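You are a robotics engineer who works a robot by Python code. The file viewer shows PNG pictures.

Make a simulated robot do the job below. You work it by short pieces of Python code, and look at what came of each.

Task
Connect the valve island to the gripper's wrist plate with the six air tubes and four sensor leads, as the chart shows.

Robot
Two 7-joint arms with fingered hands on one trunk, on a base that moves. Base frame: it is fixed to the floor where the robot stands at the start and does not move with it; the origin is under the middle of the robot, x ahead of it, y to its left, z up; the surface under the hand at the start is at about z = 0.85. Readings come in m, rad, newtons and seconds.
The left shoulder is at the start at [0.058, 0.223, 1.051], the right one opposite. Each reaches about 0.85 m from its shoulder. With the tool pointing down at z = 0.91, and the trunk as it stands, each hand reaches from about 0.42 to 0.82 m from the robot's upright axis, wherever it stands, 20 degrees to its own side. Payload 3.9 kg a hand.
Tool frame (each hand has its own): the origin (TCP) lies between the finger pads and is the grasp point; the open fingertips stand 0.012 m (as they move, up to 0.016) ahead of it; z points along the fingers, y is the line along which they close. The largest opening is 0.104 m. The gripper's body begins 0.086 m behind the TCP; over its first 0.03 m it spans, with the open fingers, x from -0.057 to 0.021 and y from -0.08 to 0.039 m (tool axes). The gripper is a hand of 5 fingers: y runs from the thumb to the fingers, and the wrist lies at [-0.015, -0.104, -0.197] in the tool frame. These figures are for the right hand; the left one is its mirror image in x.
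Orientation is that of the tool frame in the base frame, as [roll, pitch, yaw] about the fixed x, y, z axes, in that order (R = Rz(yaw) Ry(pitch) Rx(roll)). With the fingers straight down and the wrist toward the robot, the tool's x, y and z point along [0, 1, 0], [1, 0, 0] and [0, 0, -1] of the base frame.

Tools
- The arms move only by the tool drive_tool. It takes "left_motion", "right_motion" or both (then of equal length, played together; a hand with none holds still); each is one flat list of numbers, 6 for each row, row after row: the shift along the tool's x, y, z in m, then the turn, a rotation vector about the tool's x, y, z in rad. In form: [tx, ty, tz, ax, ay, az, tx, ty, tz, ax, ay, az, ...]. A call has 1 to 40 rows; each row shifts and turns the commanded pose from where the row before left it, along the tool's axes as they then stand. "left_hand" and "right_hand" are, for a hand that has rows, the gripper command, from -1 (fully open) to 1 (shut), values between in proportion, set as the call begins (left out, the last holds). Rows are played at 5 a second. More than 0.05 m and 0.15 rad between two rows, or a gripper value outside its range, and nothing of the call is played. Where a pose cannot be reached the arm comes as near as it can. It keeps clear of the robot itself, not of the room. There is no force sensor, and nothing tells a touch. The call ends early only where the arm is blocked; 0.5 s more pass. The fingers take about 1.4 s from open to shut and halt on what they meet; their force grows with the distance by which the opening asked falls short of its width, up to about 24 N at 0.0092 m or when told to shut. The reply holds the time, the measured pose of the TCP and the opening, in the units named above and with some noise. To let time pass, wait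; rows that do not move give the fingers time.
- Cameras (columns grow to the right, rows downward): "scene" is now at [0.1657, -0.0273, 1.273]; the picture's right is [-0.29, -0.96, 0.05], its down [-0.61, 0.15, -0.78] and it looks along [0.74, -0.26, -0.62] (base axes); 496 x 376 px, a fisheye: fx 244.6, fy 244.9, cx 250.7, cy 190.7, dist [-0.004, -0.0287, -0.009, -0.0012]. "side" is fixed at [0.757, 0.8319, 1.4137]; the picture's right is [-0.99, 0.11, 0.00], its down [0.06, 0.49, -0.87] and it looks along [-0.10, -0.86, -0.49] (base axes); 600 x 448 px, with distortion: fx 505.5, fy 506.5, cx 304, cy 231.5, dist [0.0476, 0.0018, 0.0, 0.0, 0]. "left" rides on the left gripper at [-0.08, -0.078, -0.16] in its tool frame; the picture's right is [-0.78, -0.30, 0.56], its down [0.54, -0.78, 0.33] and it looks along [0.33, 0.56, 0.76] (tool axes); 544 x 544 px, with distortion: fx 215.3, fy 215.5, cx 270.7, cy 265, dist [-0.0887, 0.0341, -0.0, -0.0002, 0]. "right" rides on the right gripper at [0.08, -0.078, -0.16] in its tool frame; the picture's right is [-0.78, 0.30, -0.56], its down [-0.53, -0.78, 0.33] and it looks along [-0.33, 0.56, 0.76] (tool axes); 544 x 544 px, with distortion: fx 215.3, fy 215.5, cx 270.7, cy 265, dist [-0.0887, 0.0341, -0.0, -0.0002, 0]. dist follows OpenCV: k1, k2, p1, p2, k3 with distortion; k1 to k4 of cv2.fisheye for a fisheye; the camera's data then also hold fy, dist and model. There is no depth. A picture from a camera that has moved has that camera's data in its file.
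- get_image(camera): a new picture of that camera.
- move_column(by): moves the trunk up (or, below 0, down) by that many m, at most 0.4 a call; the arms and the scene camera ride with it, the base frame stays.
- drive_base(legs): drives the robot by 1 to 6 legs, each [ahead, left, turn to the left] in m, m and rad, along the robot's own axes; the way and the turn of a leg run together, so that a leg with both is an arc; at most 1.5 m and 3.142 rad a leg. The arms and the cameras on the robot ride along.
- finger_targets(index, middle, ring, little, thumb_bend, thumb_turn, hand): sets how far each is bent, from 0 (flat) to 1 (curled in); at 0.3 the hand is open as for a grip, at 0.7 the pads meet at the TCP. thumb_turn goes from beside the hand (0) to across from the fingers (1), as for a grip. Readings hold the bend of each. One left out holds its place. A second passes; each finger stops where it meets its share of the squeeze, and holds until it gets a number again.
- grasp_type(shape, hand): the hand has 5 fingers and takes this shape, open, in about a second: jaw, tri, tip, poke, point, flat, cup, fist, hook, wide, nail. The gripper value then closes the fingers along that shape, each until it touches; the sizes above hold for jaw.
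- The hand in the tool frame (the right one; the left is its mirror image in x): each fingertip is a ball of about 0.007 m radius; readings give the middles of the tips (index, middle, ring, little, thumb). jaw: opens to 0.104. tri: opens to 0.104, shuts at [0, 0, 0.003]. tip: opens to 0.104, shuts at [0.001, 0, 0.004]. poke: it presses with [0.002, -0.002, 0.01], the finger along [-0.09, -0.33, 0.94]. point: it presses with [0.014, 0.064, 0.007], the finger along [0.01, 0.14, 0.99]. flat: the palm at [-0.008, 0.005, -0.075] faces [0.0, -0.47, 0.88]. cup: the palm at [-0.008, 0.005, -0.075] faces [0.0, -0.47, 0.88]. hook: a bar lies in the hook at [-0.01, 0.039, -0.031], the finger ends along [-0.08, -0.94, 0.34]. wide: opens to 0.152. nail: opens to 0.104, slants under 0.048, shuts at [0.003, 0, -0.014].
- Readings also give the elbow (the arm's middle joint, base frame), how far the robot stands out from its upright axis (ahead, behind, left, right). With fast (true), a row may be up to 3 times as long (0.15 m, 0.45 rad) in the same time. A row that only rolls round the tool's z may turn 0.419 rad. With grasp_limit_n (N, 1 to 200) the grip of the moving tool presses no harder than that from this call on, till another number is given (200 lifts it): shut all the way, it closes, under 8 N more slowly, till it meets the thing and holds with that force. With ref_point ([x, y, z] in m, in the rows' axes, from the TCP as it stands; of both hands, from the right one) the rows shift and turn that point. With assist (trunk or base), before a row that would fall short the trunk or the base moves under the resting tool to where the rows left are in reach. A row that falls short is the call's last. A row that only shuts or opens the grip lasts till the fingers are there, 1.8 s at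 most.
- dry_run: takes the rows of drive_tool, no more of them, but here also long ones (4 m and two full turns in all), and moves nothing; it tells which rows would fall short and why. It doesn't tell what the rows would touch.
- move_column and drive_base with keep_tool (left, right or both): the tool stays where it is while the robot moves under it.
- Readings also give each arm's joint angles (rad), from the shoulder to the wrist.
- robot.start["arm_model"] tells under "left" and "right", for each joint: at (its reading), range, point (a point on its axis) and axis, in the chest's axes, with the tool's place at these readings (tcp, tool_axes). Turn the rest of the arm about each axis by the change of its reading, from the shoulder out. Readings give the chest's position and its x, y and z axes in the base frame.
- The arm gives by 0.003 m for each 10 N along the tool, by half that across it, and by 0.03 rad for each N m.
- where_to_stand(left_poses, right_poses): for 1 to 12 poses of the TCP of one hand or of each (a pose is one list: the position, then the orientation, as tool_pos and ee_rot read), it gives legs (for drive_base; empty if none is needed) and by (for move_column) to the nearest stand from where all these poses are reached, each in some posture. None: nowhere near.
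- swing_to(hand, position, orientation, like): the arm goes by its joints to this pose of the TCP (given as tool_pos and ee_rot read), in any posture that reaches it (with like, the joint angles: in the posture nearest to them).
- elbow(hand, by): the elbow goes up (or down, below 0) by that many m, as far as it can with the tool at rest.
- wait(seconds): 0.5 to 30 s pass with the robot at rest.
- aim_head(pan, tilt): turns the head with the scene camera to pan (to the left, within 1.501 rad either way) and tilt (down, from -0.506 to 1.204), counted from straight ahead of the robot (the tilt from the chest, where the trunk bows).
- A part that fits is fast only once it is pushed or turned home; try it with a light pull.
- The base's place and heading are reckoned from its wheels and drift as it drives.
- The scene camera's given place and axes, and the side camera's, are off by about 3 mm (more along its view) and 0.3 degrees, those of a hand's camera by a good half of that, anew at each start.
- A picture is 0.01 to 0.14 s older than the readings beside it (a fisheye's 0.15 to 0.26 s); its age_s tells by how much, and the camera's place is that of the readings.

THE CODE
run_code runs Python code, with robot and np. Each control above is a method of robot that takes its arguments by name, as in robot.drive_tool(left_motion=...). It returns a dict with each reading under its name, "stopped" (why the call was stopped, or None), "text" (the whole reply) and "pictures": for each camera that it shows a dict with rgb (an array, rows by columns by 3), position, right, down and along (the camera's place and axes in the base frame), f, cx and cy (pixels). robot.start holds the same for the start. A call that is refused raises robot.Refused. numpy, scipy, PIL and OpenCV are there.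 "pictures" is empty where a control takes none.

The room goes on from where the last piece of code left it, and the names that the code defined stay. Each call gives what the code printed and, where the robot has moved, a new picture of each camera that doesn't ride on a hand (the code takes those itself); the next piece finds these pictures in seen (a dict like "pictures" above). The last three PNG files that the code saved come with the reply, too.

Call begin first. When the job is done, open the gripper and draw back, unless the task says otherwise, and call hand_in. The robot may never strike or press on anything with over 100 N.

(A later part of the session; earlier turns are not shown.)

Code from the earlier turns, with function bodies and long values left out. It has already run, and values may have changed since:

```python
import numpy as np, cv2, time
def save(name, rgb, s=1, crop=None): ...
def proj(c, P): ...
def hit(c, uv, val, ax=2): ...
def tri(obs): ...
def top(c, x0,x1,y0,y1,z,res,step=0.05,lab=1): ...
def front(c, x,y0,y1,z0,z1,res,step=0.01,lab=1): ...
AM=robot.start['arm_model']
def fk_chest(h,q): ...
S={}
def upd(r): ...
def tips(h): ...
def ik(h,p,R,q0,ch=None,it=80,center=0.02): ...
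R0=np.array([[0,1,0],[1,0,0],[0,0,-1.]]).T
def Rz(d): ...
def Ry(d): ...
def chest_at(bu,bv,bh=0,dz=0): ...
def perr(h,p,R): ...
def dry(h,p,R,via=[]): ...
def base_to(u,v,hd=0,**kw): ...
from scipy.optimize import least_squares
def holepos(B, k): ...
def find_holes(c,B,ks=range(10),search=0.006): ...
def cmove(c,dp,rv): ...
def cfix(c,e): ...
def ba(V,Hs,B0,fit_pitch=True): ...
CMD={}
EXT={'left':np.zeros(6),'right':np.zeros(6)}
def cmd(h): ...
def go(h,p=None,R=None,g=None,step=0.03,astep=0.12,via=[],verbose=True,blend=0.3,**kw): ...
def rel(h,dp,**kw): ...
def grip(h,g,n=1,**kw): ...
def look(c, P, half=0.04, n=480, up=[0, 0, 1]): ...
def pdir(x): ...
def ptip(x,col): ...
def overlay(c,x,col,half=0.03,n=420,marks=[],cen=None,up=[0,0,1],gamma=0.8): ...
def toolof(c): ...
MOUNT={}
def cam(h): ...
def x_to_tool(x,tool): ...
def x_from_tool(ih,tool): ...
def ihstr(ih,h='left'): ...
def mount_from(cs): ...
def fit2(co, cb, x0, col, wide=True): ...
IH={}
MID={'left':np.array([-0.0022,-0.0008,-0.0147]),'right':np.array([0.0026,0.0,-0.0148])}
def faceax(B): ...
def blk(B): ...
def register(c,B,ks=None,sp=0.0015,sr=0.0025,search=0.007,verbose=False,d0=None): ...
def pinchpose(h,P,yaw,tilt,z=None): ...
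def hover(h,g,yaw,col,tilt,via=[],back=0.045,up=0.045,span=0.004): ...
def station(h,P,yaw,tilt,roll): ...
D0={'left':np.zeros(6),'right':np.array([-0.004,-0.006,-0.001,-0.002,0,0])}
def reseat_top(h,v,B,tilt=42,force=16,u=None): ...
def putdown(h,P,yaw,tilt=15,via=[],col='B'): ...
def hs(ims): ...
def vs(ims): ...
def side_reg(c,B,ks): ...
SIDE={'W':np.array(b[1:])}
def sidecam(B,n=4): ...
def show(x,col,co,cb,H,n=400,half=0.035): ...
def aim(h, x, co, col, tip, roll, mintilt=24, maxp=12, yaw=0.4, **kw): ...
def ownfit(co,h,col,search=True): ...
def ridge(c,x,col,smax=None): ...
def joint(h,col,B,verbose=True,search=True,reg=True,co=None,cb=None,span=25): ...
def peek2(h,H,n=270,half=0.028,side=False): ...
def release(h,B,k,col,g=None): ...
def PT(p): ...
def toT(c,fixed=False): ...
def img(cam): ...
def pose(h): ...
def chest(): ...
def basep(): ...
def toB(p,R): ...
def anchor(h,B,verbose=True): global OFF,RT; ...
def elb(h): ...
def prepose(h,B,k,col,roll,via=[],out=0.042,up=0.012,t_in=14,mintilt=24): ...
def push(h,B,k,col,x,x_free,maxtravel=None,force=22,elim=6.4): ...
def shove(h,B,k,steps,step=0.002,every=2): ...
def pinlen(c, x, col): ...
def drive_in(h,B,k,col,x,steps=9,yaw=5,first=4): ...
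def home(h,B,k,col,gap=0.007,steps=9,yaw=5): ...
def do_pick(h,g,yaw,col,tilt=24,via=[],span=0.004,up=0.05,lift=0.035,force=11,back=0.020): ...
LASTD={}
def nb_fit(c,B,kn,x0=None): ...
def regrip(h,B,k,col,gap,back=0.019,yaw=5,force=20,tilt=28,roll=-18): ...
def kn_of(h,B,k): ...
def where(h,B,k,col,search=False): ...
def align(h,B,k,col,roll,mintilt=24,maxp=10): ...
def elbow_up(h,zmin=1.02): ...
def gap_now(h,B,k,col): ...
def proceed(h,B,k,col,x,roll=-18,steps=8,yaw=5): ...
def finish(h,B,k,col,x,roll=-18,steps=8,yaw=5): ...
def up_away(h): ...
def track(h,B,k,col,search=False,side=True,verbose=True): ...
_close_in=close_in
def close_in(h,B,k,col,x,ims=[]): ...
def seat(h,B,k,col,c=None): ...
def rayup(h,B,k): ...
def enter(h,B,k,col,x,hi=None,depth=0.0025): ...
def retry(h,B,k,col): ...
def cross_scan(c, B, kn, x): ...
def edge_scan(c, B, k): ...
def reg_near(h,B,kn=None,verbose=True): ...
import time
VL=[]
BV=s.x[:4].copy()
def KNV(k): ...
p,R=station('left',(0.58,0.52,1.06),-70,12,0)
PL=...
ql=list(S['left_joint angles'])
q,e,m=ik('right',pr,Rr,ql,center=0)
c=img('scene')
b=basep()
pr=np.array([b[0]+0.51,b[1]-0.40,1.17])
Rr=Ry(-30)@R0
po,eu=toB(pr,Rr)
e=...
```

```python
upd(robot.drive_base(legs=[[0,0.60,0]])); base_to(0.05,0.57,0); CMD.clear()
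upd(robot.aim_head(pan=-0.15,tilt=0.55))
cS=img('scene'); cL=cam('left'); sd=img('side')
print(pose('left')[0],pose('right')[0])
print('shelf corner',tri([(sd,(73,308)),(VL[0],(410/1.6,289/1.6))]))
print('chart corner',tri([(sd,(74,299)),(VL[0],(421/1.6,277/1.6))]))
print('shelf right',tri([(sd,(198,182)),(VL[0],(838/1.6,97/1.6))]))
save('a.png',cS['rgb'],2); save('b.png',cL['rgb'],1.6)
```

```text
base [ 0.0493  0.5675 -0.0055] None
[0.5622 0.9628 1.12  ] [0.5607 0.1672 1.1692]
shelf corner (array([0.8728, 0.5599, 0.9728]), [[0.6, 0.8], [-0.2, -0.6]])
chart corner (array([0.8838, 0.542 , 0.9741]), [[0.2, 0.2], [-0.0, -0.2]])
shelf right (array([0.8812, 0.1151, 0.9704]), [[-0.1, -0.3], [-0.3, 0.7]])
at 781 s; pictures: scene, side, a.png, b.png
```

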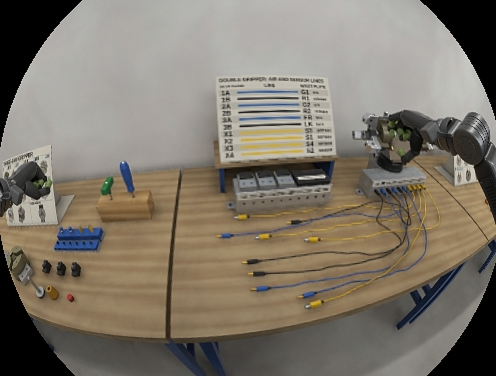

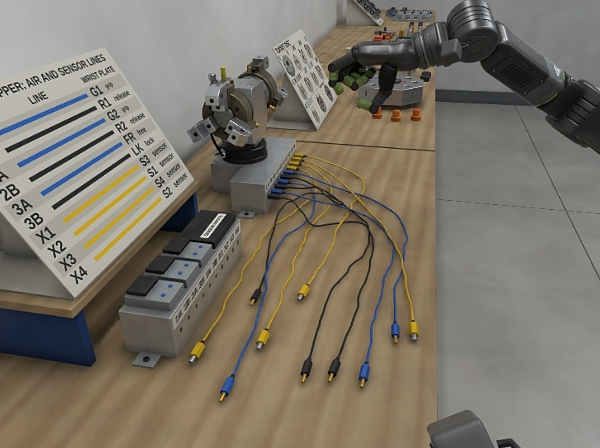

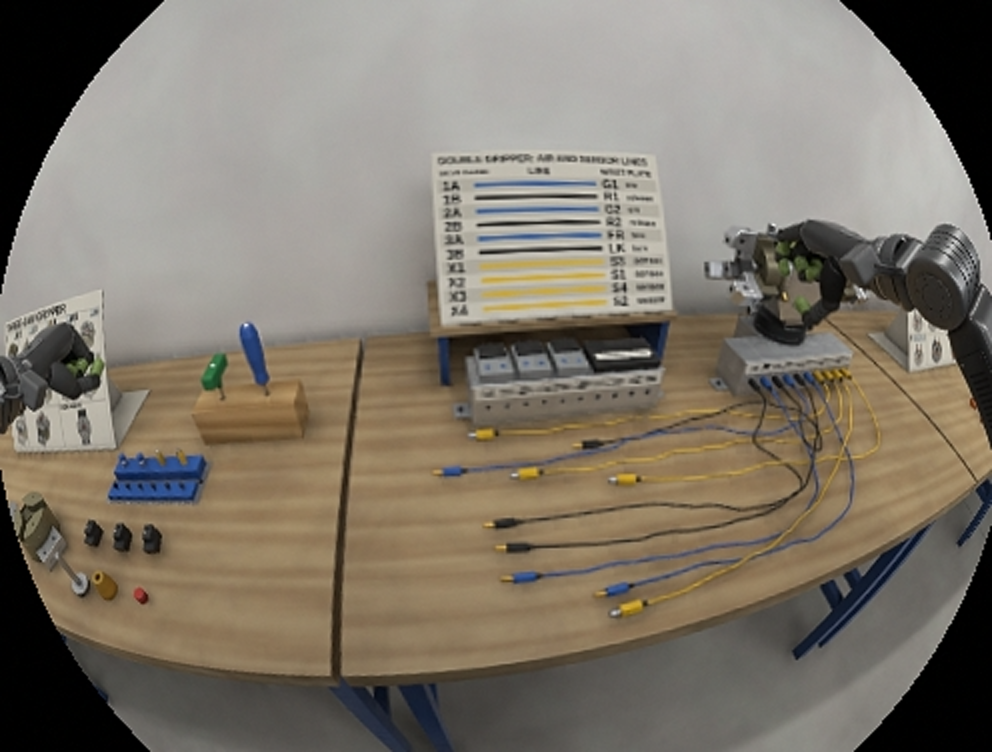

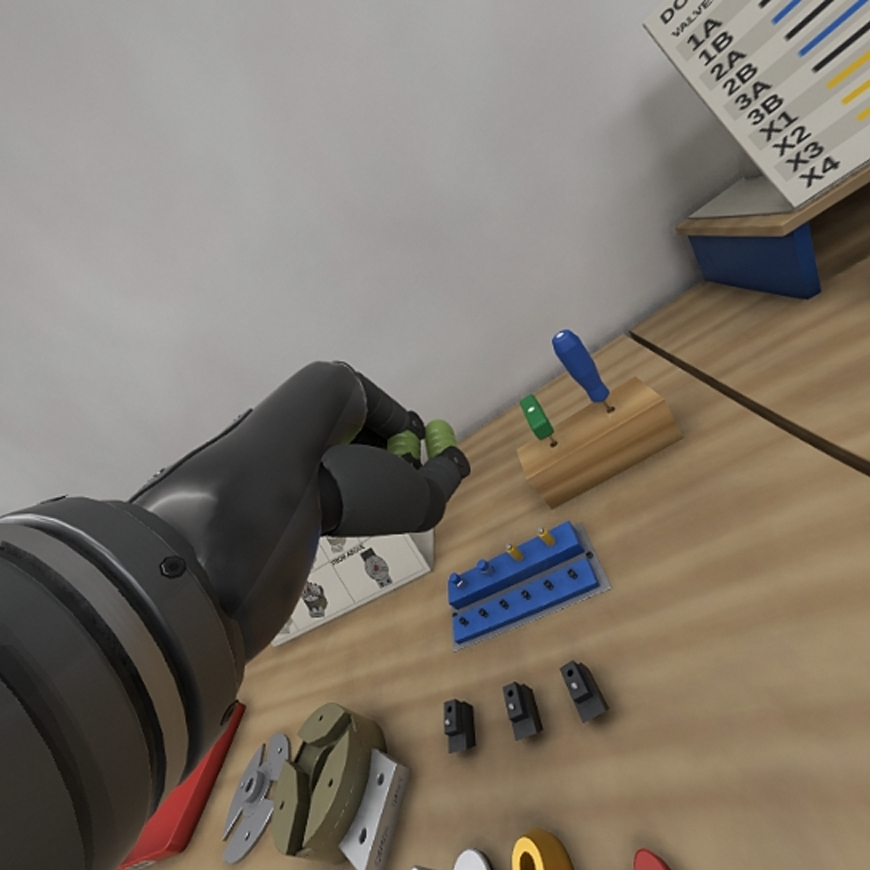

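```python
print('handle',tri([(cS,(124,163)),(cL,(562/1.6,335/1.6))]))
print('wood',hit(cS,(151,218),0.85),hit(cS,(102,221),0.85),'rack',hit(cS,(99,252),0.85),'jaw',hit(cS,(76,277),0.85))
open('lib26.py','w').write('''
def spheres(h,p,R,elbow=None):
    sx=1 if h=='right' else -1
    L=[((0.08*sx,-0.078,-0.168),0.03),((0.04*sx,-0.09,-0.18),0.025),((-0.015*sx,-0.104,-0.197),0.052),((-0.015*sx,-0.065,-0.145),0.042),((-0.017*sx,-0.02,-0.10),0.045),((-0.017*sx,0.012,-0.06),0.042),((0,-0.025,-0.04),0.025),((0,0,-0.02),0.022)]
    P=[p+R@np.array(a) for a,r in L]; r=[r for a,r in L]
    if elbow is not None:
        w=P[2]
        for t in (0.25,0.5,0.75,1): P.append(w+(elbow-w)*t); r.append(0.052 if t<1 else 0.065)
    return np.array(P),np.array(r)
BOX=[((0.36,-3,0),(1.3,3,0.868)),((0.76,0.17,0.8),(0.87,0.51,0.955)),((0.87,0.10,0.8),(1.2,0.565,1.3)),((0.76,0.76,0.8),(0.9,1.0,1.01)),((0.40,0.85,0.8),(0.75,1.4,0.90))]
def clear_env(P,r):
    out=[]
    for lo,hi in BOX: out.append((np.linalg.norm(np.maximum(0,np.maximum(np.array(lo)-P,P-np.array(hi))),axis=1)-r).min())
    return np.array(out)
def clear_pair(A,B): return (np.linalg.norm(A[0][:,None]-B[0][None],axis=2)-A[1][:,None]-B[1][None]).min()
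def elbow_of(h,q,ch): return ch[0]+ch[1]@fk_chest(h,q)[3][3]
def fakecam(h,p,R,like):
    c=dict(like); Rc=R@MOUNT[h][1]; c['position']=p+R@MOUNT[h][0]; c['right'],c['down'],c['along']=Rc.T; return c
def pxres(c,P):
    return np.linalg.norm(proj(c,P+[0,0,0.001])-proj(c,P))
''')
exec(open('lib26.py').read())
print(chest(),chest_at(*basep()[:2],0,0.06))
H=holepos(BV,9); ch=chest()
pr,Rr=station('right',H-[0.03,0,0],-3,28,-22); q,e,m=ik('right',pr,Rr,S['right_joint angles'],ch); er=elbow_of('right',q,ch); print(q,e,m,er)
SR=spheres('right',pr,Rr,np.array([0.3,H[1]+0.02,1.02])); print(np.round(SR[0],3))
res=[]; t0=time.time()
for dist in (0.26,0.30,0.34):
  for el in (6,12):
    C=H+dist*np.array([-np.sin(np.radians(15))*np.cos(np.radians(el)),np.cos(np.radians(15))*np.cos(np.radians(el)),np.sin(np.radians(el))])
    for yw in range(-90,1,15):
      for pt in range(60,151,15):
        for ro in range(-120,121,20):
            R=Rz(yw)@Ry(-pt)@R0@Rz(ro); p=C-R@MOUNT['left'][0]; c=fakecam('left',p,R,cL)
            uv=proj(c,np.array([H,H+[0,0.12,0],H-[0.04,0,0],H+[0,0,0.04]]))
            if uv.min()<15 or uv.max()>528 or ((uv[:,0]<310)&(uv[:,1]>200)).any(): continue
            sp=spheres('left',p,R); ce=clear_env(*sp).min(); cp=clear_pair(sp,SR)
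            if ce<0.02 or cp<0.03: continue
            res.append((dist,el,yw,pt,ro,ce,cp,pxres(c,H),p,R,uv[0]))
print(len(res),time.time()-t0)
out=[]
for r_ in res[:600]:
    q,e,m=ik('left',r_[8],r_[9],ql,ch,it=40)
    if e<0.003:
        el=elbow_of('left',q,ch); sp=spheres('left',r_[8],r_[9],el); out.append((r_,q,m,el,clear_env(*sp).min(),clear_pair(sp,SR)))
out.sort(key=lambda a:-a[0][7]); print(len(out))
for o in out[:25]: print(o[0][:5],np.round(o[0][5:8],3),np.round(o[0][10]),'m %.2f'%o[2],np.round(o[1],1),np.round(o[3],2),round(o[4],3),round(o[5],3))
```

```text
handle (array([0.8125, 0.8402, 1.04  ]), [[0.0, 0.1], [-0.1, -0.2]])
wood [0.7724 0.7865 0.85  ] [0.7723 0.9763 0.85  ] rack [0.6277 0.941  0.85  ] jaw [0.5279 0.9989 0.85  ]
(array([0.0415, 0.5668, 1.1379]), array([[ 0.9975,  0.0053,  0.07  ],
       [-0.0053,  0.9999, -0.0004],
       [-0.07  ,  0.    ,  0.9975]])) (array([0.0725, 0.5685, 1.1172]), array([[ 0.9857,  0.    ,  0.1685],
       [ 0.    ,  1.    ,  0.    ],
       [-0.1685,  0.    ,  0.9857]]))
[ 0.9868  0.148  -0.4446  0.9277 -0.6687 -1.5416  1.8546] 2.453399237496777e-16 0.46557399494682516 [0.3473 0.3028 0.9526]
[[0.737 0.347 1.018]
 [0.696 0.358 1.006]
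 [0.64  0.369 0.99 ]
 [0.662 0.315 0.962]
 [0.678 0.257 0.941]
 [0.695 0.213 0.921]
 [0.721 0.242 0.898]
 [0.729 0.212 0.891]
 [0.555 0.335 0.998]
 [0.47  0.3   1.005]
 [0.385 0.265 1.013]
 [0.3   0.231 1.02 ]]
6 0.6559553146362305
3
(0.34, 12, -30, 105, 80) [0.059 0.041 1.429] [442.  95.] m 0.26 [ 1.2 -0.1 -0.6  0.7 -0.8  0.7 -0.1] [0.38 0.73 1.  ] 0.059 0.041
(0.34, 6, -15, 105, 80) [0.024 0.039 1.254] [364.  59.] m 0.44 [ 1.5  0.  -1.7  0.8 -1.9 -0.6  1.9] [0.4  0.78 1.07] 0.024 0.039
(0.34, 12, -15, 90, 80) [0.053 0.033 1.059] [361.  77.] m 0.29 [ 1.3 -0.1 -0.9  0.6 -0.6  0.3  0.1] [0.39 0.73 1.04] 0.053 0.033
at 781 s; pictures: none, as the robot has not moved
```

```python
BOX[3]=((0.765,0.775,0.8),(0.9,1.0,0.92)); BOX.append(((0.79,0.81,0.8),(0.84,0.93,1.045)))
VR=[]
seq=[((0.58,0.16,1.05),70,20,0),((0.62,0.22,0.99),40,20,0),((0.66,0.24,0.96),10,35,-10),((0.67,0.28,0.94),0,45,-15),((0.66,0.32,0.95),0,40,-15),((0.69,0.34,0.94),0,30,-20),((0.64,0.30,0.95),15,50,-20),((0.70,0.22,0.93),0,26,-22),((0.68,0.26,0.95),0,28,0),((0.60,0.25,0.98),50,35,-10)]
for P,yaw,tilt,roll in seq:
    p,R=station('right',P,yaw,tilt,roll); t=dry('right',p,R)
    if 'fall short' in t: print(P,t[:200]); continue
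    go('right',p,R,verbose=False); elbow_up('right'); VR.append(cam('right'))
print(S['right_joint angles'],chest()[0])
save('a.png',vs([front(c,0.761,0.17,0.52,0.86,0.935,0.0005,0.01,5) for c in VR]))
```

```text
[1.035, 1.197, -0.972, 2.049, 0.56, -1.094, 1.798] [0.0417 0.5676 1.1362]
at 795 s; pictures: scene, side, a.png
```

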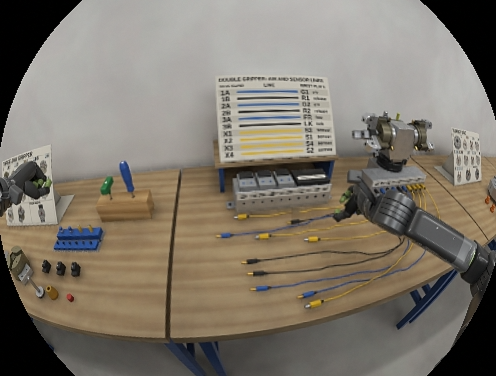

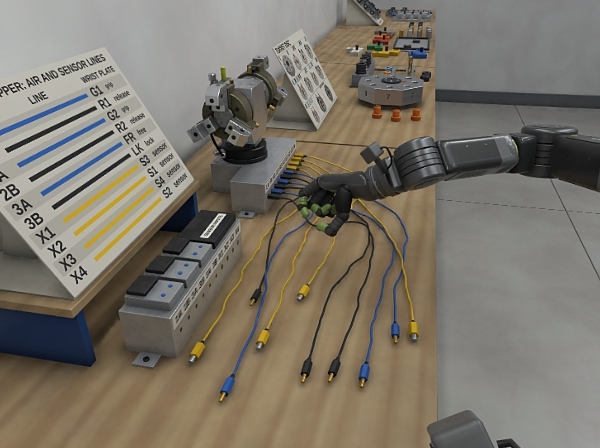

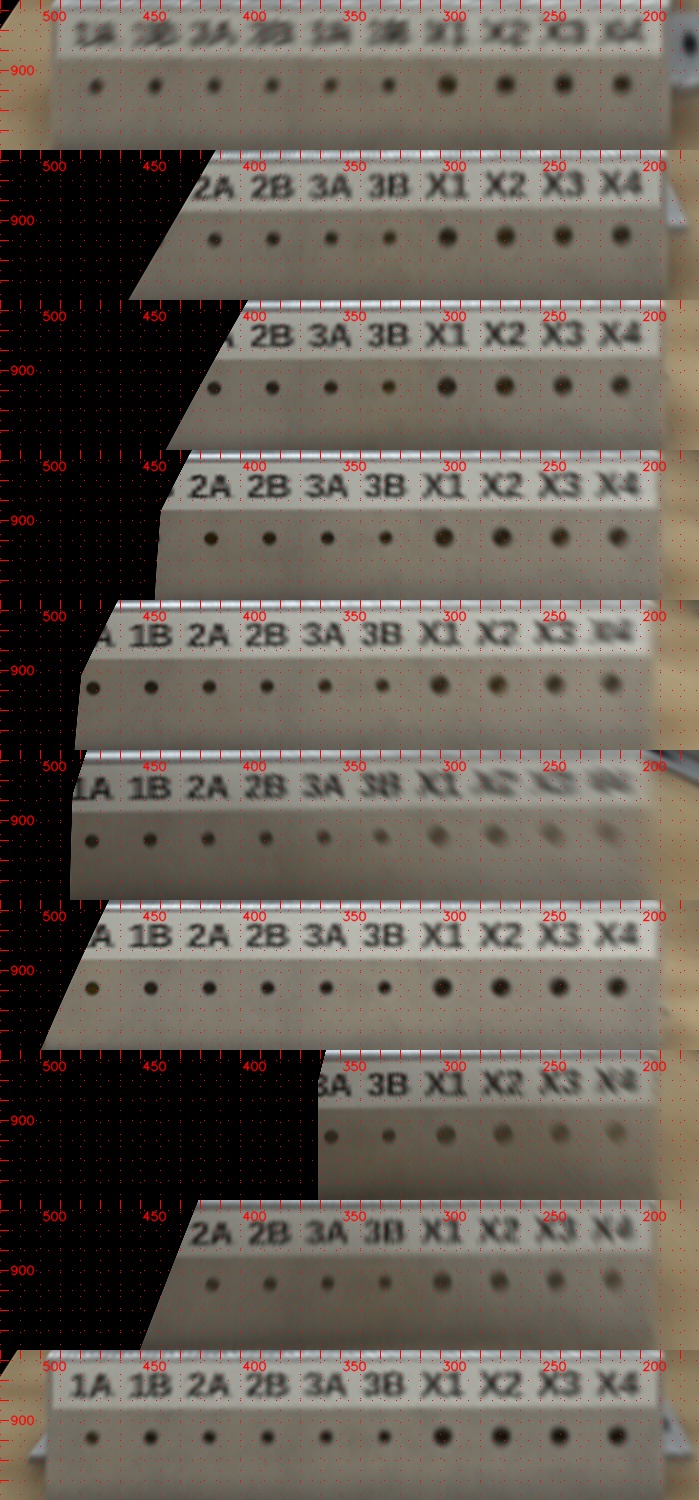

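```python
B0=BV+[0.003,0.003,0,0]
for it in range(2):
    Hs=[find_holes(c,B0,range(10),0.009 if it==0 else 0.005) for c in VR]
    s=ba(VR,Hs,B0,False); B0=s.x[:4]; print([''.join(map(str,h)) for h in Hs],np.round(s.x[:11]*1000,2))
print(np.round(s.x[11:].reshape(-1,6)*1000,1))
s2=ba(VR,Hs,B0,True); print(np.round(s2.x[:11]*1000,2))
EXT['right']=s.x[4:10].copy(); D0['right']=np.zeros(6)
VR2=[cfix(c,EXT['right']) for c in VR]; MOUNT['right']=mount_from(VR2); print(MOUNT['right'])
c=anchor('right',BV)
```

```text
['0123456789', '23456789', '3456789', '23456789', '123456789', '12', '123456789', '5', '23456789', '0123456789'] [762.47 480.31 887.16   4.86   0.48   1.19  -5.37  -2.23  -1.26  -0.95  -0.  ]
['23456789', '3456789', '3456789', '23456789', '123456789', '123456789', '123456789', '56789', '23456789', '0123456789'] [762.49 480.33 887.14   4.55   0.45   1.25  -5.43  -2.21  -0.98  -0.69  -0.  ]
[[-0.3 -0.2  0.5  0.  -0.1  1.3]
 [-0.   0.4  0.4  1.8 -0.4 -0.8]
 [ 0.2  0.1 -0.3  0.4 -0.   0.2]
 [ 0.1 -0.3 -0.5  0.5  0.3  1.2]
 [-0.8  0.4  0.2  0.   0.8 -0.9]
 [ 0.5  0.3  0.2  1.4 -0.7 -0.8]
 [ 0.   0.1 -0.4 -0.9  0.6  0.3]
 [ 0.7  0.3 -0.1 -0.3 -0.7  0.2]
 [-0.4 -1.   0.1 -1.5  0.4 -0.1]
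 [-0.  -0.3 -0.2 -0.5  0.4 -0.3]]
[761.71 476.42 888.06   4.6    0.57   0.53  -2.02  -2.48  -0.91  -0.94 -12.49]
(array([ 0.082 , -0.0811, -0.1647]), array([[-0.7759, -0.5344, -0.3351],
       [ 0.2966, -0.778 ,  0.5539],
       [-0.5567,  0.3304,  0.7622]]))
reg right H 0123456789 L 0123456789 d [-1.  -0.6 -0.1 -0.5 -1.1  2.4] rms 0.03
reg right H 0123456789 L 0123456789 d [-0.2  0.1  0.  -0.5 -0.6 -0.1] rms 0.03
OFF [ 0.8 -0.1  0. ] base [ 0.0478  0.5656 -0.0031]
reg right H 0123456789 L 0123456789 d [-0.1  0.1  0.1 -0.4 -0.3  0.1] rms 0.03
at 795 s; pictures: none, as the robot has not moved
```

```python
def ba2(V,Hs,B0,fix=None,e0=None,sf=0.02,sc_=1e-6):
    n=len(V)
    def f(x):
        B=x[:4]; e=x[4:10]; r=[e[:3]/np.array([0.002,0.002,0.004]),e[3:]/0.003,[x[10]/sf,x[11]/sc_]]
        if fix: r.append([(B[2]-fix)/0.0005])
        for i,(v,h) in enumerate(zip(V,Hs)):
            d=x[12+6*i:18+6*i]; c=cmove(cfix(v,e),d[:3],d[3:]); c['f']=c['f']*(1+x[10]); c['fy']=c['fy']*(1+x[10]); ks=np.array(list(h))
            r+=[((proj(c,holepos(B,ks*(1+x[11])))-np.array([h[k][0] for k in ks]))/0.05).ravel(),d[:3]/0.0008,d[3:]/0.002]
        return np.concatenate(r)
    s=least_squares(f,np.r_[B0,np.zeros(8+6*n)],x_scale=0.001,loss='soft_l1',f_scale=2)
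    sd=np.sqrt(np.diag(np.linalg.inv(s.jac.T@s.jac))); print(np.round(s.x[:12]*1000,2),'cost %.1f'%s.cost); print('  sd',np.round(sd[:12]*1000,2)); return s
sa=ba2(VR,Hs,B0,sf=1e-6); sb=ba2(VR,Hs,B0); sc2=ba2(VR,Hs,B0,sc_=0.02)
HL=[find_holes(c,BV,range(10),0.005) for c in VL]
ba2(VL,HL,BV,sf=1e-6); ba2(VL,HL,BV); ba2(VL,HL,BV,sc_=0.02)
c=cam('right'); p,R=c['tool']; ims=[]
for h_,cc in (('right',c),('left',VL[-1])):
    p,R=cc['tool']; T=p+cc['tips']@R.T; ims.append(overlay(cc,None,'K',0.04,480,marks=list(T[[0,4]]),cen=(T[0]+T[4])/2,up=-R[:,0]*(1 if h_=='left' else -1)))
save('a.png',hs(ims))
```

```text
[762.17 480.94 888.32   4.74   0.58   0.88  -6.68  -2.05  -1.31  -0.69  -0.    -0.  ] cost 55.3
  sd [0.95 0.78 1.37 2.29 0.84 0.95 1.22 1.03 1.77 2.02 0.   0.  ]
[762.18 480.79 888.35   4.4    0.75   0.58  -6.41  -2.85  -1.35  -0.69  -1.11  -0.  ] cost 55.0
  sd [0.95 0.81 1.37 2.34 0.88 1.03 1.28 1.52 1.77 2.02 1.52 0.  ]
[761.87 479.02 888.59   4.38   0.81   0.36  -4.8   -2.88  -1.28  -0.72  -0.99  -5.36] cost 54.5
  sd [1.01 2.04 1.38 2.35 0.88 1.05 2.12 1.52 1.77 2.03 1.53 5.69]
[761.76 481.24 886.66   7.02   0.5   -0.72   1.59  -1.5   -0.14   0.66  -0.     0.  ] cost 51.9
  sd [0.86 1.17 1.69 2.32 0.98 0.96 1.77 1.17 1.7  2.25 0.   0.  ]
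[761.65 481.28 886.75   7.5    0.33  -0.98   1.78  -2.22   0.01   0.46  -1.28   0.  ] cost 51.6
  sd [0.86 1.16 1.7  2.39 1.   1.01 1.78 1.47 1.7  2.25 1.57 0.  ]
[761.77 481.07 886.36   7.66   0.25  -0.5   -0.13  -2.2    0.04   0.28  -1.44   6.1 ] cost 51.0
  sd [0.87 1.18 1.72 2.39 1.01 1.11 2.57 1.46 1.7  2.25 1.57 5.92]
at 795 s; pictures: a.png
```

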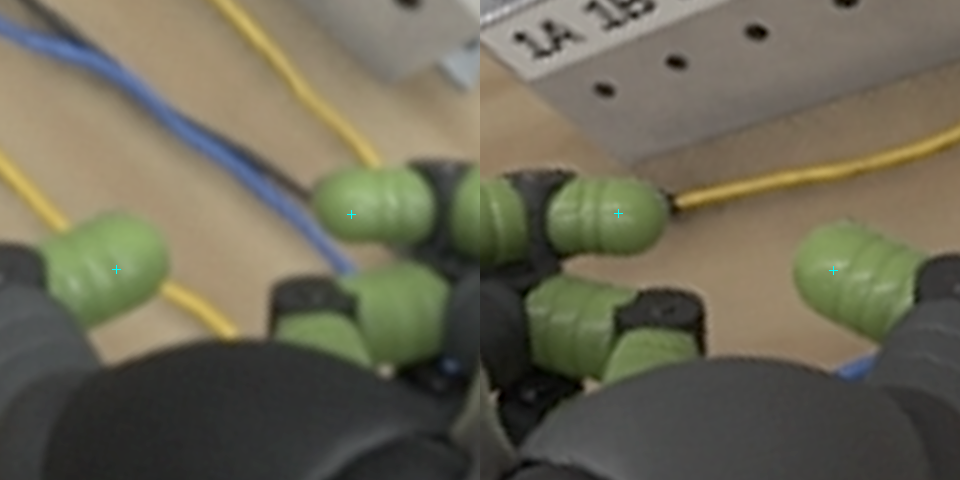

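```python
c=cam('right'); p,R=c['tool']; T=p+c['tips']@R.T; Pm=(T[0]+T[4])/2
d=Pm-c['position']; d/=np.linalg.norm(d); r=np.cross(d,R[:,0]); r/=np.linalg.norm(r); dn=np.cross(d,r)
uvm=proj(c,Pm+r*0.0007-dn*0.0013); raw0=cfix(c,-EXT['right'])
def f(x):
    B=x[:4]; e=x[4:10]; r=[e[:3]/np.array([0.002,0.002,0.004]),e[3:]/0.003,[(B[2]-0.8877)/0.0007],(proj(cfix(raw0,e),Pm)-uvm)/0.6]
    for i,(v,h) in enumerate(zip(VR,Hs)):
        d=x[10+6*i:16+6*i]; cc=cmove(cfix(v,e),d[:3],d[3:]); ks=np.array(list(h))
        r+=[((proj(cc,holepos(B,ks))-np.array([h[k][0] for k in ks]))/0.05).ravel(),d[:3]/0.0008,d[3:]/0.002]
    return np.concatenate(r)
s=least_squares(f,np.r_[B0,np.zeros(6+6*len(VR))],x_scale=0.001,loss='soft_l1',f_scale=2); print(np.round(s.x[:10]*1000,2),s.cost)
EXT['right']=s.x[4:10].copy(); MOUNT['right']=mount_from([cfix(c,EXT['right']) for c in VR]); print(MOUNT['right'][0])
c=anchor('right',BV)
open('lib27.py','w').write('''
from scipy.optimize import minimize
def obs_pose(k,ch=None,x0=None,roll=-22,q0=None):
    H=holepos(BV,k); ch=ch or chest(); pr,Rr=station('right',H-[0.03,0,0],-3,28,roll); SR=spheres('right',pr,Rr,np.array([0.32,H[1]+0.05,1.02]))
    pr,Rr=station('right',H-[0.075,0,-0.012],0,24,roll); S2=spheres('right',pr,Rr); SR=(np.vstack([SR[0],S2[0]]),np.r_[SR[1],S2[1]])
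    def mk(x):
        dist,el,az,yw,pt,ro=x; el,az=np.radians([el,az]); C=H+dist/100*np.array([-np.sin(az)*np.cos(el),np.cos(az)*np.cos(el),np.sin(el)])
        R=Rz(yw)@Ry(-pt)@R0@Rz(ro); return C-R@MOUNT['left'][0],R
    def cost(x,info=False):
        p,R=mk(x); c=fakecam('left',p,R,cL); uv=proj(c,np.array([H,H+[0,0.12,0],H-[0.045,0,0],H+[0,0,0.04]])); sp=spheres('left',p,R); ce=clear_env(*sp).min(); cp=clear_pair(sp,SR)
        w=p+R@np.array([0.015,-0.104,-0.197]); sh=ch[0]+ch[1]@np.array(AM['left']['point'][1]); reach=np.linalg.norm(w-sh)
        pen=max(0,25-uv.min())/10+max(0,uv.max()-518)/10+np.maximum(0,np.minimum(320-uv[:,0],uv[:,1]-190)).sum()/10+max(0,0.035-ce)*200+max(0,0.045-cp)*200+max(0,x[2]-16)*0.3+max(0,12-x[2])*0.3+max(0,reach-0.655)*100
        q=np.sin(np.radians(90-x[1]-47))*min(pxres(c,H),0.4/(x[0]/100))
        if info: return dict(ce=round(ce,3),cp=round(cp,3),res=round(pxres(c,H),2),uv=np.round(uv[0]),reach=round(reach,3),pen=round(pen,2))
        return pen-q
    s=minimize(cost,x0 if x0 is not None else [34,11,15,-28,103,80],method='Nelder-Mead',options=dict(maxfev=1500,xatol=0.1,fatol=0.002)); p,R=mk(s.x)
    q,e,m=ik('left',p,R,q0 if q0 is not None else S['left_joint angles'],ch); print('obs',k,np.round(s.x,1),cost(s.x,True),'q',np.round(q,2),'e %.3f m %.2f'%(e,m),'elbow',np.round(elbow_of('left',q,ch),2))
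    return p,R,s.x
''')
exec(open('lib27.py').read())
po,Ro,xo=obs_pose(9)
print(po,pose('left')[0]); print(dry('left',po+[-0.08,0.10,0.08],Ro))
```

```text
[761.51 480.97 887.51   4.75   1.02   1.83  -6.35  -2.23  -1.3   -0.75] 56.72558851665889
[ 0.0816 -0.0819 -0.1656]
reg right H 0123456789 L 0123456789 d [ 1.   0.3 -0.3 -0.7 -0.8 -0.4] rms 0.03
reg right H 0123456789 L 0123456789 d [-0.1  0.1 -0.3 -0.6 -0.6  0.2] rms 0.03
OFF [1.9 0.  0. ] base [ 0.0491  0.5657 -0.0032]
reg right H 0123456789 L 0123456789 d [-0.1  0.1 -0.2 -0.6 -0.2  0. ] rms 0.03
obs 9 [ 34.5  10.7  15.7 -27.8 105.5  77.3] {'ce': np.float64(0.053), 'cp': np.float64(0.045), 'res': np.float64(1.5), 'uv': array([447.,  88.]), 'reach': np.float64(0.599), 'pen': np.float64(0.0)} q [ 1.17 -0.06 -0.75  0.77 -0.53  0.62 -0.24] e 0.000 m 0.34 elbow [0.38 0.76 1.  ]
[0.7568 0.4256 1.0874] [0.561  0.9621 1.1193]
every row is in reach
left fingertips at the last pose, as now bent (base frame): [[0.778, 0.312, 1.146], [0.78, 0.317, 1.16], [0.778, 0.327, 1.172], [0.775, 0.336, 1.182], [0.785, 0.266, 1.147]]
at 795 s; pictures: scene, side
```

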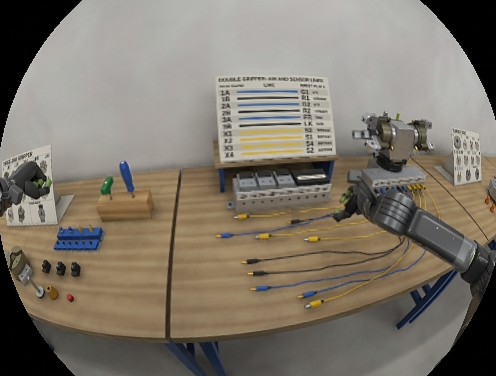

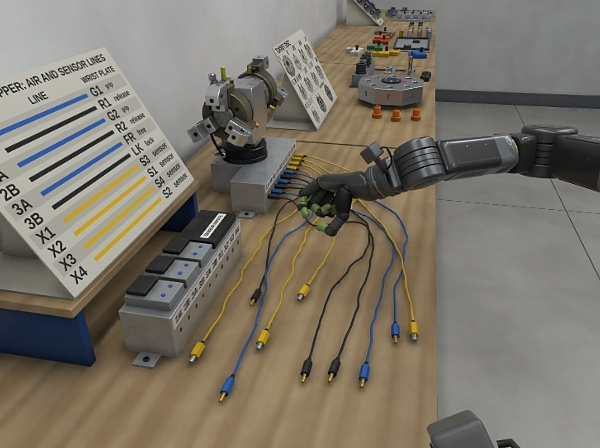

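```python
go('left',po+[-0.08,0.12,0.09],Ro); print(S['left_joint angles'],elb('left')); elbow_up('left',1.05)
go('left',po,Ro); print(S['left_joint angles'],elb('left'),chest()[0])
H=holepos(BV,9)
p,R=station('right',H-[0.06,0,-0.015],0,24,-20); go('right',p,R); elbow_up('right'); print(S['right_joint angles'],elb('right'))
cb=register(cam('left'),BV,verbose=True); co=register(cam('right'),BV,verbose=True)
save('a.png',hs([cb['rgb'],co['rgb']])); save('b.png',hs([look(cb,H,0.05,500),look(co,H,0.05,500,up=[1,0,0])]))
```

```text
left at [0.6775 0.5458 1.1765] err [ 0.7  0.2 -0.9] [0.1 0.2 0. ] w 0.0
[1.119, 0.442, -0.817, 1.545, -0.74, 0.342, 0.353] [0.35  0.916 0.997]
elbow [0.357 0.943 1.046] [1.285, 0.545, -1.094, 1.545, 0.03, 0.272, -0.258] None
left at [0.7569 0.4269 1.086 ] err [ 0.1  1.3 -1.4] [ 0.2  0.1 -0. ] w 0.0
[1.246, 0.037, -1.052, 0.817, -0.056, 0.565, -0.456] [0.387 0.781 1.018] [0.0435 0.5627 1.1393]
right at [0.7072 0.2062 0.8896] err [0.3 0.5 0.6] [-0.  -0.1  0.3] w 0.0292
[1.194, 0.482, -1.136, 1.196, 0.056, -1.794, 2.096] [0.354 0.208 1.015]
reg left H 56789 L 456789 d [ 0.5 -0.9 -0.   0.   2.5 -2.6] rms 0.03
reg right H 56789 L 56789 d [ 0.7  0.1  0.5 -1.7  1.2 -3. ] rms 0.09
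at 806 s; pictures: scene, side, a.png, b.png
```

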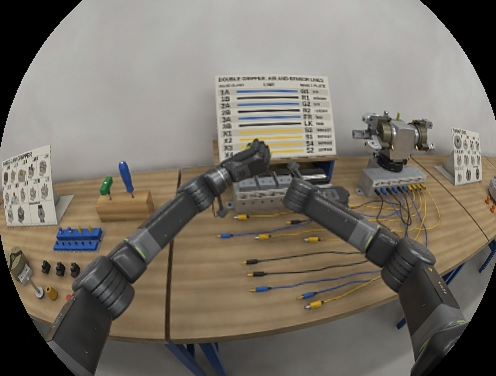

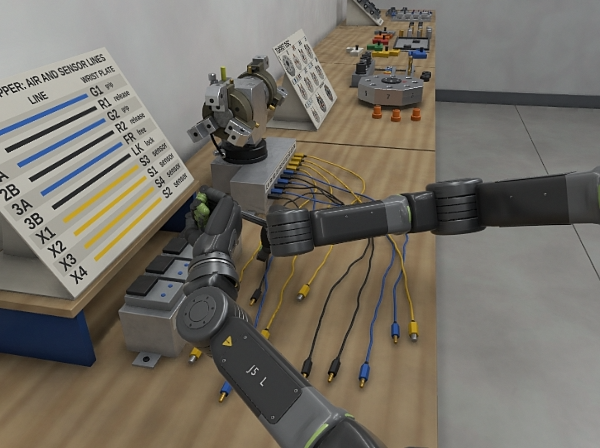

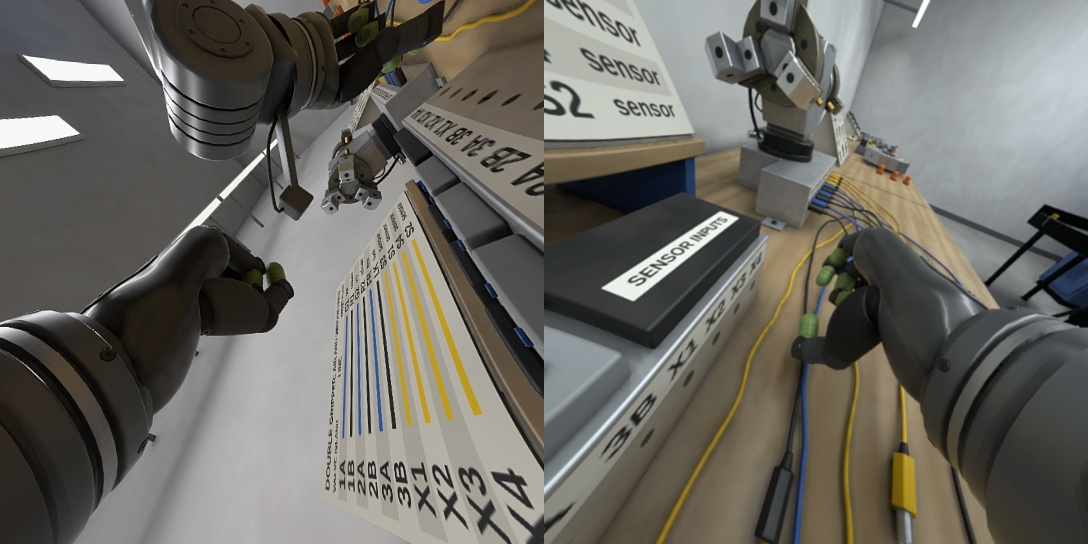

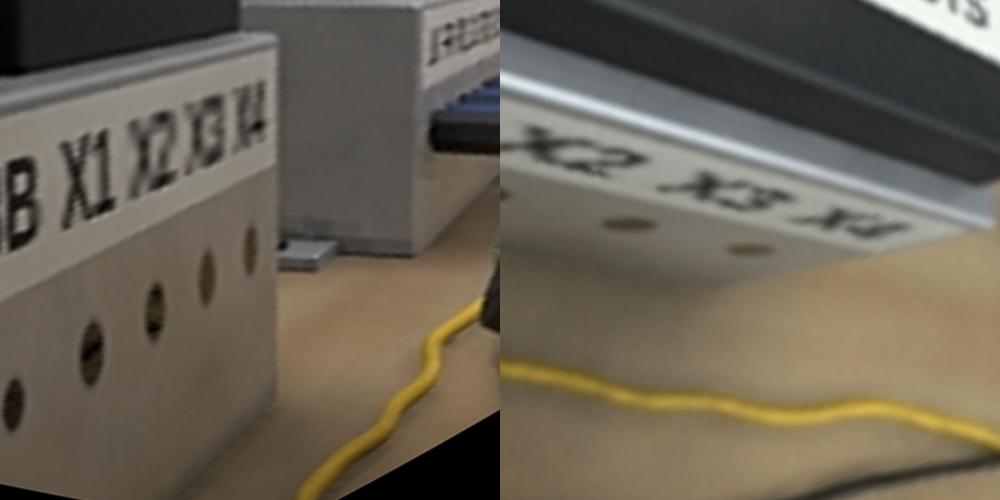

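```python
def park_left():
    p,R=cmd('left'); b=basep()
    go('left',[b[0]+0.58,b[1]+0.14,1.19],R,via=[(p+[-0.03,0.05,0.04],R)],verbose=False); print('left parked',pose('left')[0],elb('left'))
rel('right',[-0.04,0,0.04],verbose=False)
park_left()
g=PL['Y2']; p,R=pinchpose('right',(g[0],g[1]-0.045),g[2],24,0.91)
mid=station('right',(0.63,0.30,0.99),45,24,-8)
print(dry('right',p,R,via=[mid]))
xb,sc,c=hover('right',g,g[2],'Y',24,via=[mid],up=0.05)
print(S['right_joint angles'],elb('right'))
save('a.png',hs([overlay(c,xb,'Y',0.036,500,up=pdir(xb)),c['rgb']]))
```

```text
left parked [0.6281 0.7046 1.1898] [0.267 1.052 1.061]
every row is in reach
right fingertips at the last pose, as now bent (base frame): [[0.761, 0.162, 0.909], [0.728, 0.148, 0.934], [0.72, 0.133, 0.935], [0.714, 0.12, 0.936], [0.718, 0.176, 0.909]]
plug F [642.  451.7 856. ] yaw 89.3 pitch -0.0 roll -7 score [72.]
[1.126, 0.749, -1.026, 1.634, 1.002, -1.03, 0.922] [0.307 0.131 1.021]
at 814 s; pictures: scene, side, a.png
```

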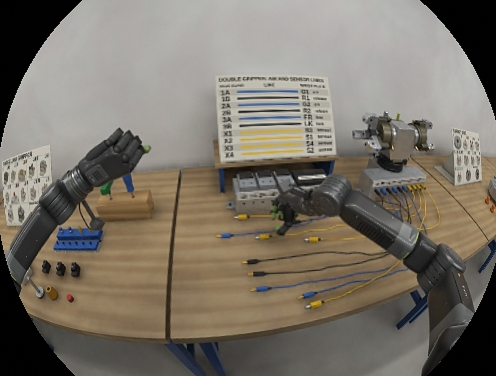

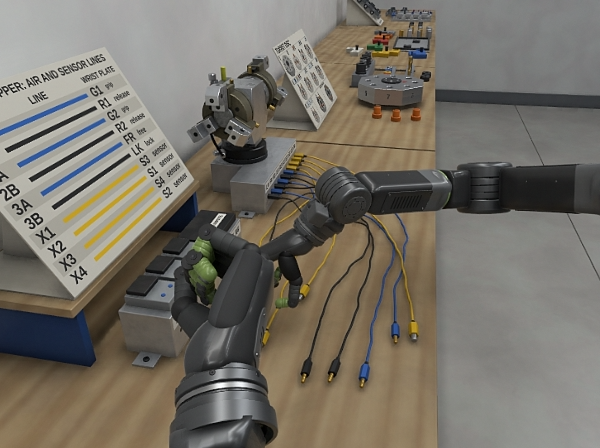

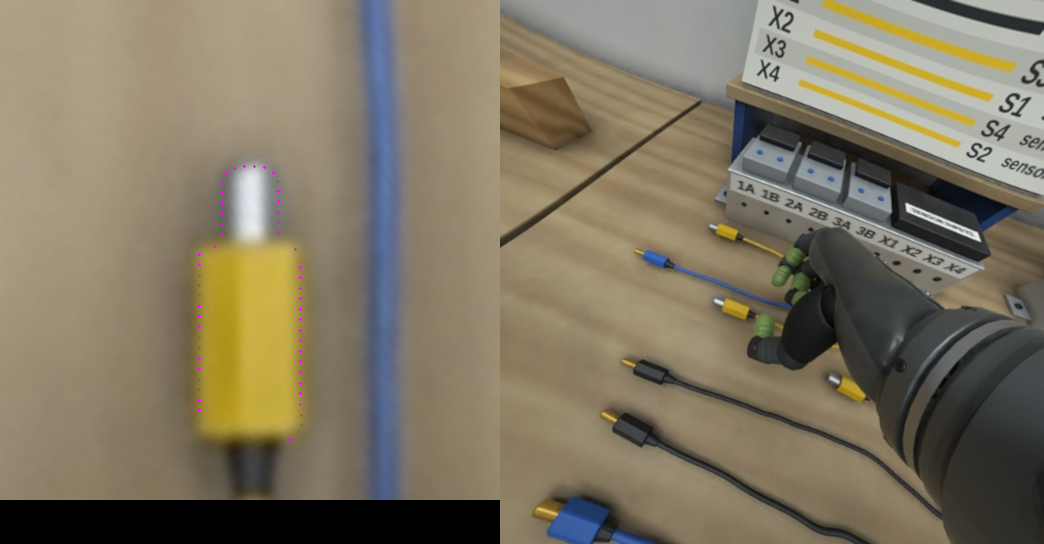

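```python
open('lib28.py','w').write('''
def grab2(h,x,col,tilt=24,back=0.020,lift=0.035,side=0.,g=None,dz=0.,force=11):
    yaw=np.degrees(x[3]); p,R=pinchpose(h,x[:3]-pdir(x)*back,yaw,tilt); p=p+R[:,1]*side+[0,0,dz]
    go(h,p+[0,0,0.016],R,step=0.015,verbose=False,blend=0.5,g=g)
    go(h,p,R,step=0.005,verbose=False,blend=0); e,_=perr(h,p,R); print('down err',np.round(e,1),'tips z',np.round(tips(h)[[0,4],2]*1000,1))
    c1=cam(h); grip(h,1,grasp_limit_n=5)
    rel(h,[0,0,lift],step=0.008,verbose=False); c2=cam(h); IH.pop(h,None); print('held w',S[h+'_grip_width'])
    m=lambda c: c['tool'][0]+c['tool'][1]@MID[h]
    ims=[look(c,m(c)+pdir(x)*0.006,0.036,300,up=pdir(x)) for c in (c1,c2)]
    if S[h+'_grip_width']<0.003: print('missed'); return False,ims
    grip(h,1,n=2,grasp_limit_n=force); return True,ims
''')
exec(open('lib28.py').read())
MID['right']=np.array([0.002,-0.0005,-0.0146])
ok,ims=grab2('right',xb,'Y',side=-0.002,g=0.51)
save('a.png',hs(ims),1.5)
```

```text
down err [-1.  -0.4  1.6] tips z [859.5 860.5]
grip 1 w 0.0116 index [ 0.0034  0.0113 -0.0142] thumb [ 0.0028 -0.0137 -0.015 ]
held w 0.0098
grip 1 w 0.0079 index [ 0.0044  0.0101 -0.013 ] thumb [ 0.0028 -0.0137 -0.015 ]
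at 820 s; pictures: scene, side, a.png
```

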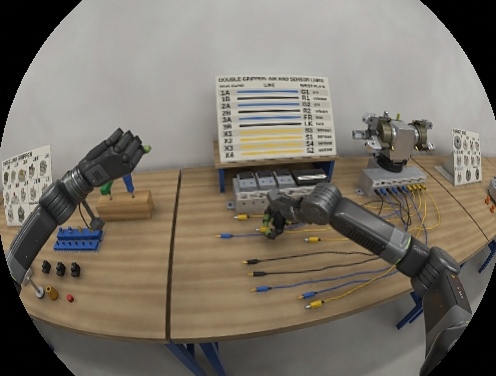

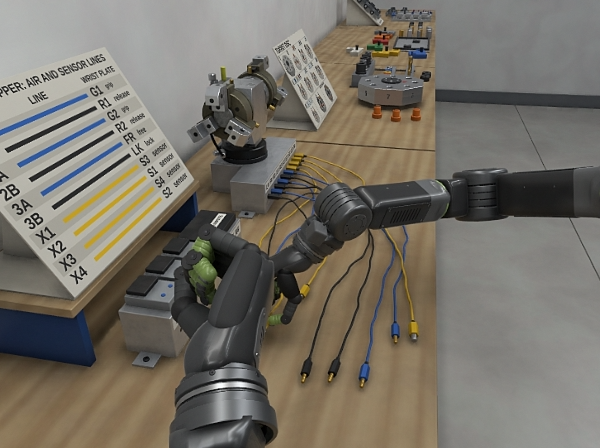

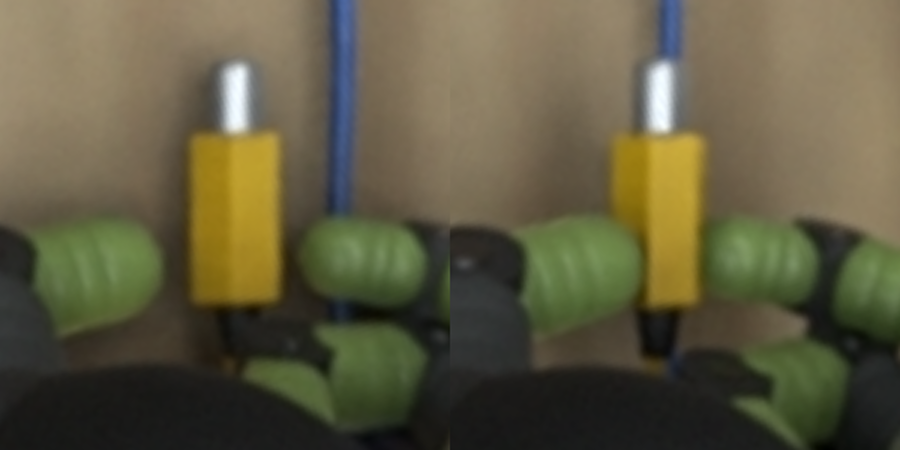

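```python
open('lib29.py','w').write('''
OB={}
def obs_go(k,roll=-22):
    po,Ro,xo=obs_pose(k,x0=OB.get('x'),roll=roll); OB['x']=xo
    go('left',po,Ro,via=[(po+[-0.03,0.06,0.04],Ro)],verbose=False); print('left',pose('left')[0],elb('left'),S['left_joint angles'])
def obscam(B,n=2,verbose=False):
    cs=[cam('left') for i in range(n)]; c=dict(cs[-1]); c['rgb']=np.clip(np.mean([q['rgb'].astype(np.float32) for q in cs],0)+0.5,0,255).astype(np.uint8)
    c=register(c,B,verbose=verbose,d0=LASTD.get('left',np.zeros(6)),sp=0.0012,sr=0.002)
    if c['n']>=6 and c['rms']<0.25: LASTD['left']=c['d']
    return c
def track(h,B,k,col,search=False,side=True,verbose=True):
    H=holepos(B,k); co=reg_near(h,B,kn_of(h,B,k),False); cb=obscam(B); tl=toolof(co)
    if search:
        fam,sc,tl,m=ownfit(co,h,col,True); x,sc=fit2(co,cb,fam(0.),col,True)
    else:
        x0=x_from_tool(IH[h],tl); x,sc=fit2(co,cb,x0,col,False)
    IH[h]=x_to_tool(x,tl)
    if verbose: print(' tip-hole',np.round((ptip(x,col)-H)*1000,1),'yaw %.1f pitch %.1f'%tuple(np.degrees(x[3:5])),ihstr(IH[h],h)[8:],'sc',np.round(sc),'reg',co['n'],cb['n'],'rms %.2f'%cb.get('rms',9))
    return x,co,cb,sc
''')
exec(open('lib29.py').read())
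h='right'; k=9; col='Y'; H=holepos(BV,k)
via=[station(h,(0.635,0.42,0.94),85,24,0),station(h,(0.60,0.33,0.97),55,24,-5),station(h,(0.63,0.23,0.95),15,24,-12)]
prepose(h,BV,k,col,-18,via=via); elbow_up(h); print(S['right_grip_width'])
obs_go(k,-18)
x,co,cb,sc=track(h,BV,k,col,True)
save('a.png',hs(show(x,col,co,cb,H,500,0.035)))
```

```text
q [1.176, 0.538, -1.133, 1.285, 0.103, -1.813, 2.114] elbow [0.344 0.189 1.011]
0.0075
obs 9 [ 33.3  10.3  14.2 -26.4 104.7  75.1] {'ce': np.float64(0.048), 'cp': np.float64(0.045), 'res': np.float64(1.67), 'uv': array([447.,  74.]), 'reach': np.float64(0.611), 'pen': np.float64(0.0)} q [ 1.31 -0.04 -1.12  0.64  0.09  0.63 -0.51] e 0.000 m 0.36 elbow [0.39 0.76 1.03]
left [0.7737 0.4213 1.0832] [0.392 0.758 1.03 ] [1.283, -0.038, -1.056, 0.656, 0.0, 0.63, -0.48]
 tip-hole [-40.4  -1.4  13. ] yaw -0.4 pitch 10.0 F [21.9 -1.8 -5.8] tilt 14.6 side 4.0 sc [49. 44.] reg 9 10 rms 0.06
at 829 s; pictures: scene, side, a.png
```

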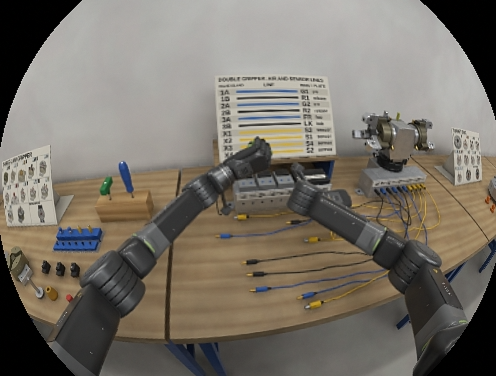

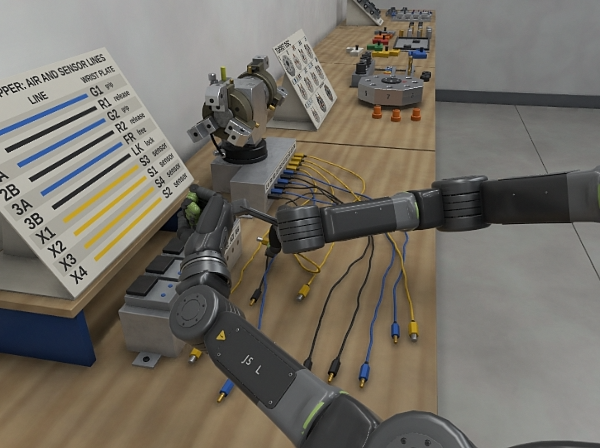

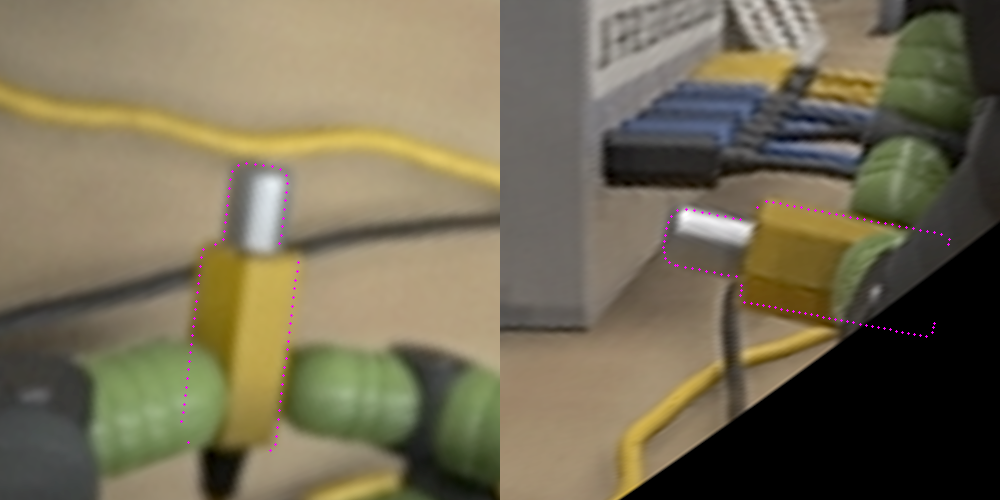

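```python
aim(h,x,co,col,H-faceax(BV)[2]*0.025+[0,0,0.003],-18,24,10,np.degrees(BV[3]))
x,co,cb,sc=track(h,BV,k,col)
x,ims=_close_in(h,BV,k,col,x,[],((0.014,0.001),(0.007,0.),(0.003,0.)))
save('a.png',hs(show(x,col,*track(h,BV,k,col)[1:3],H,500,0.025)))
```

```text
tip-hole [-25.6   0.9   3.4] yaw 2.9 pitch 9.0 F [20.7 -1.7 -5.9] tilt 14.7 side 4.1 sc [46. 40.] reg 9 10 rms 0.13
 tip-hole [-13.8  -0.4   1.7] yaw 4.3 pitch 9.3 F [20.9 -1.6 -5.6] tilt 13.9 side 2.9 sc [28. 40.] reg 10 10 rms 0.29
 tip-hole [-7.2 -0.8 -1.3] yaw 4.4 pitch 9.3 F [20.8 -1.8 -5.7] tilt 13.9 side 2.7 sc [31. 37.] reg 9 10 rms 0.58
 tip-hole [-2.6  0.9 -0. ] yaw 5.6 pitch 9.3 F [20.6 -1.5 -5.2] tilt 13.5 side 1.7 sc [32. 36.] reg 9 9 rms 0.31
 tip-hole [-2.7  1.   0. ] yaw 4.4 pitch 8.8 F [20.6 -1.7 -5.5] tilt 14.4 side 2.7 sc [30. 34.] reg 9 9 rms 0.30
at 833 s; pictures: scene, side, a.png
```

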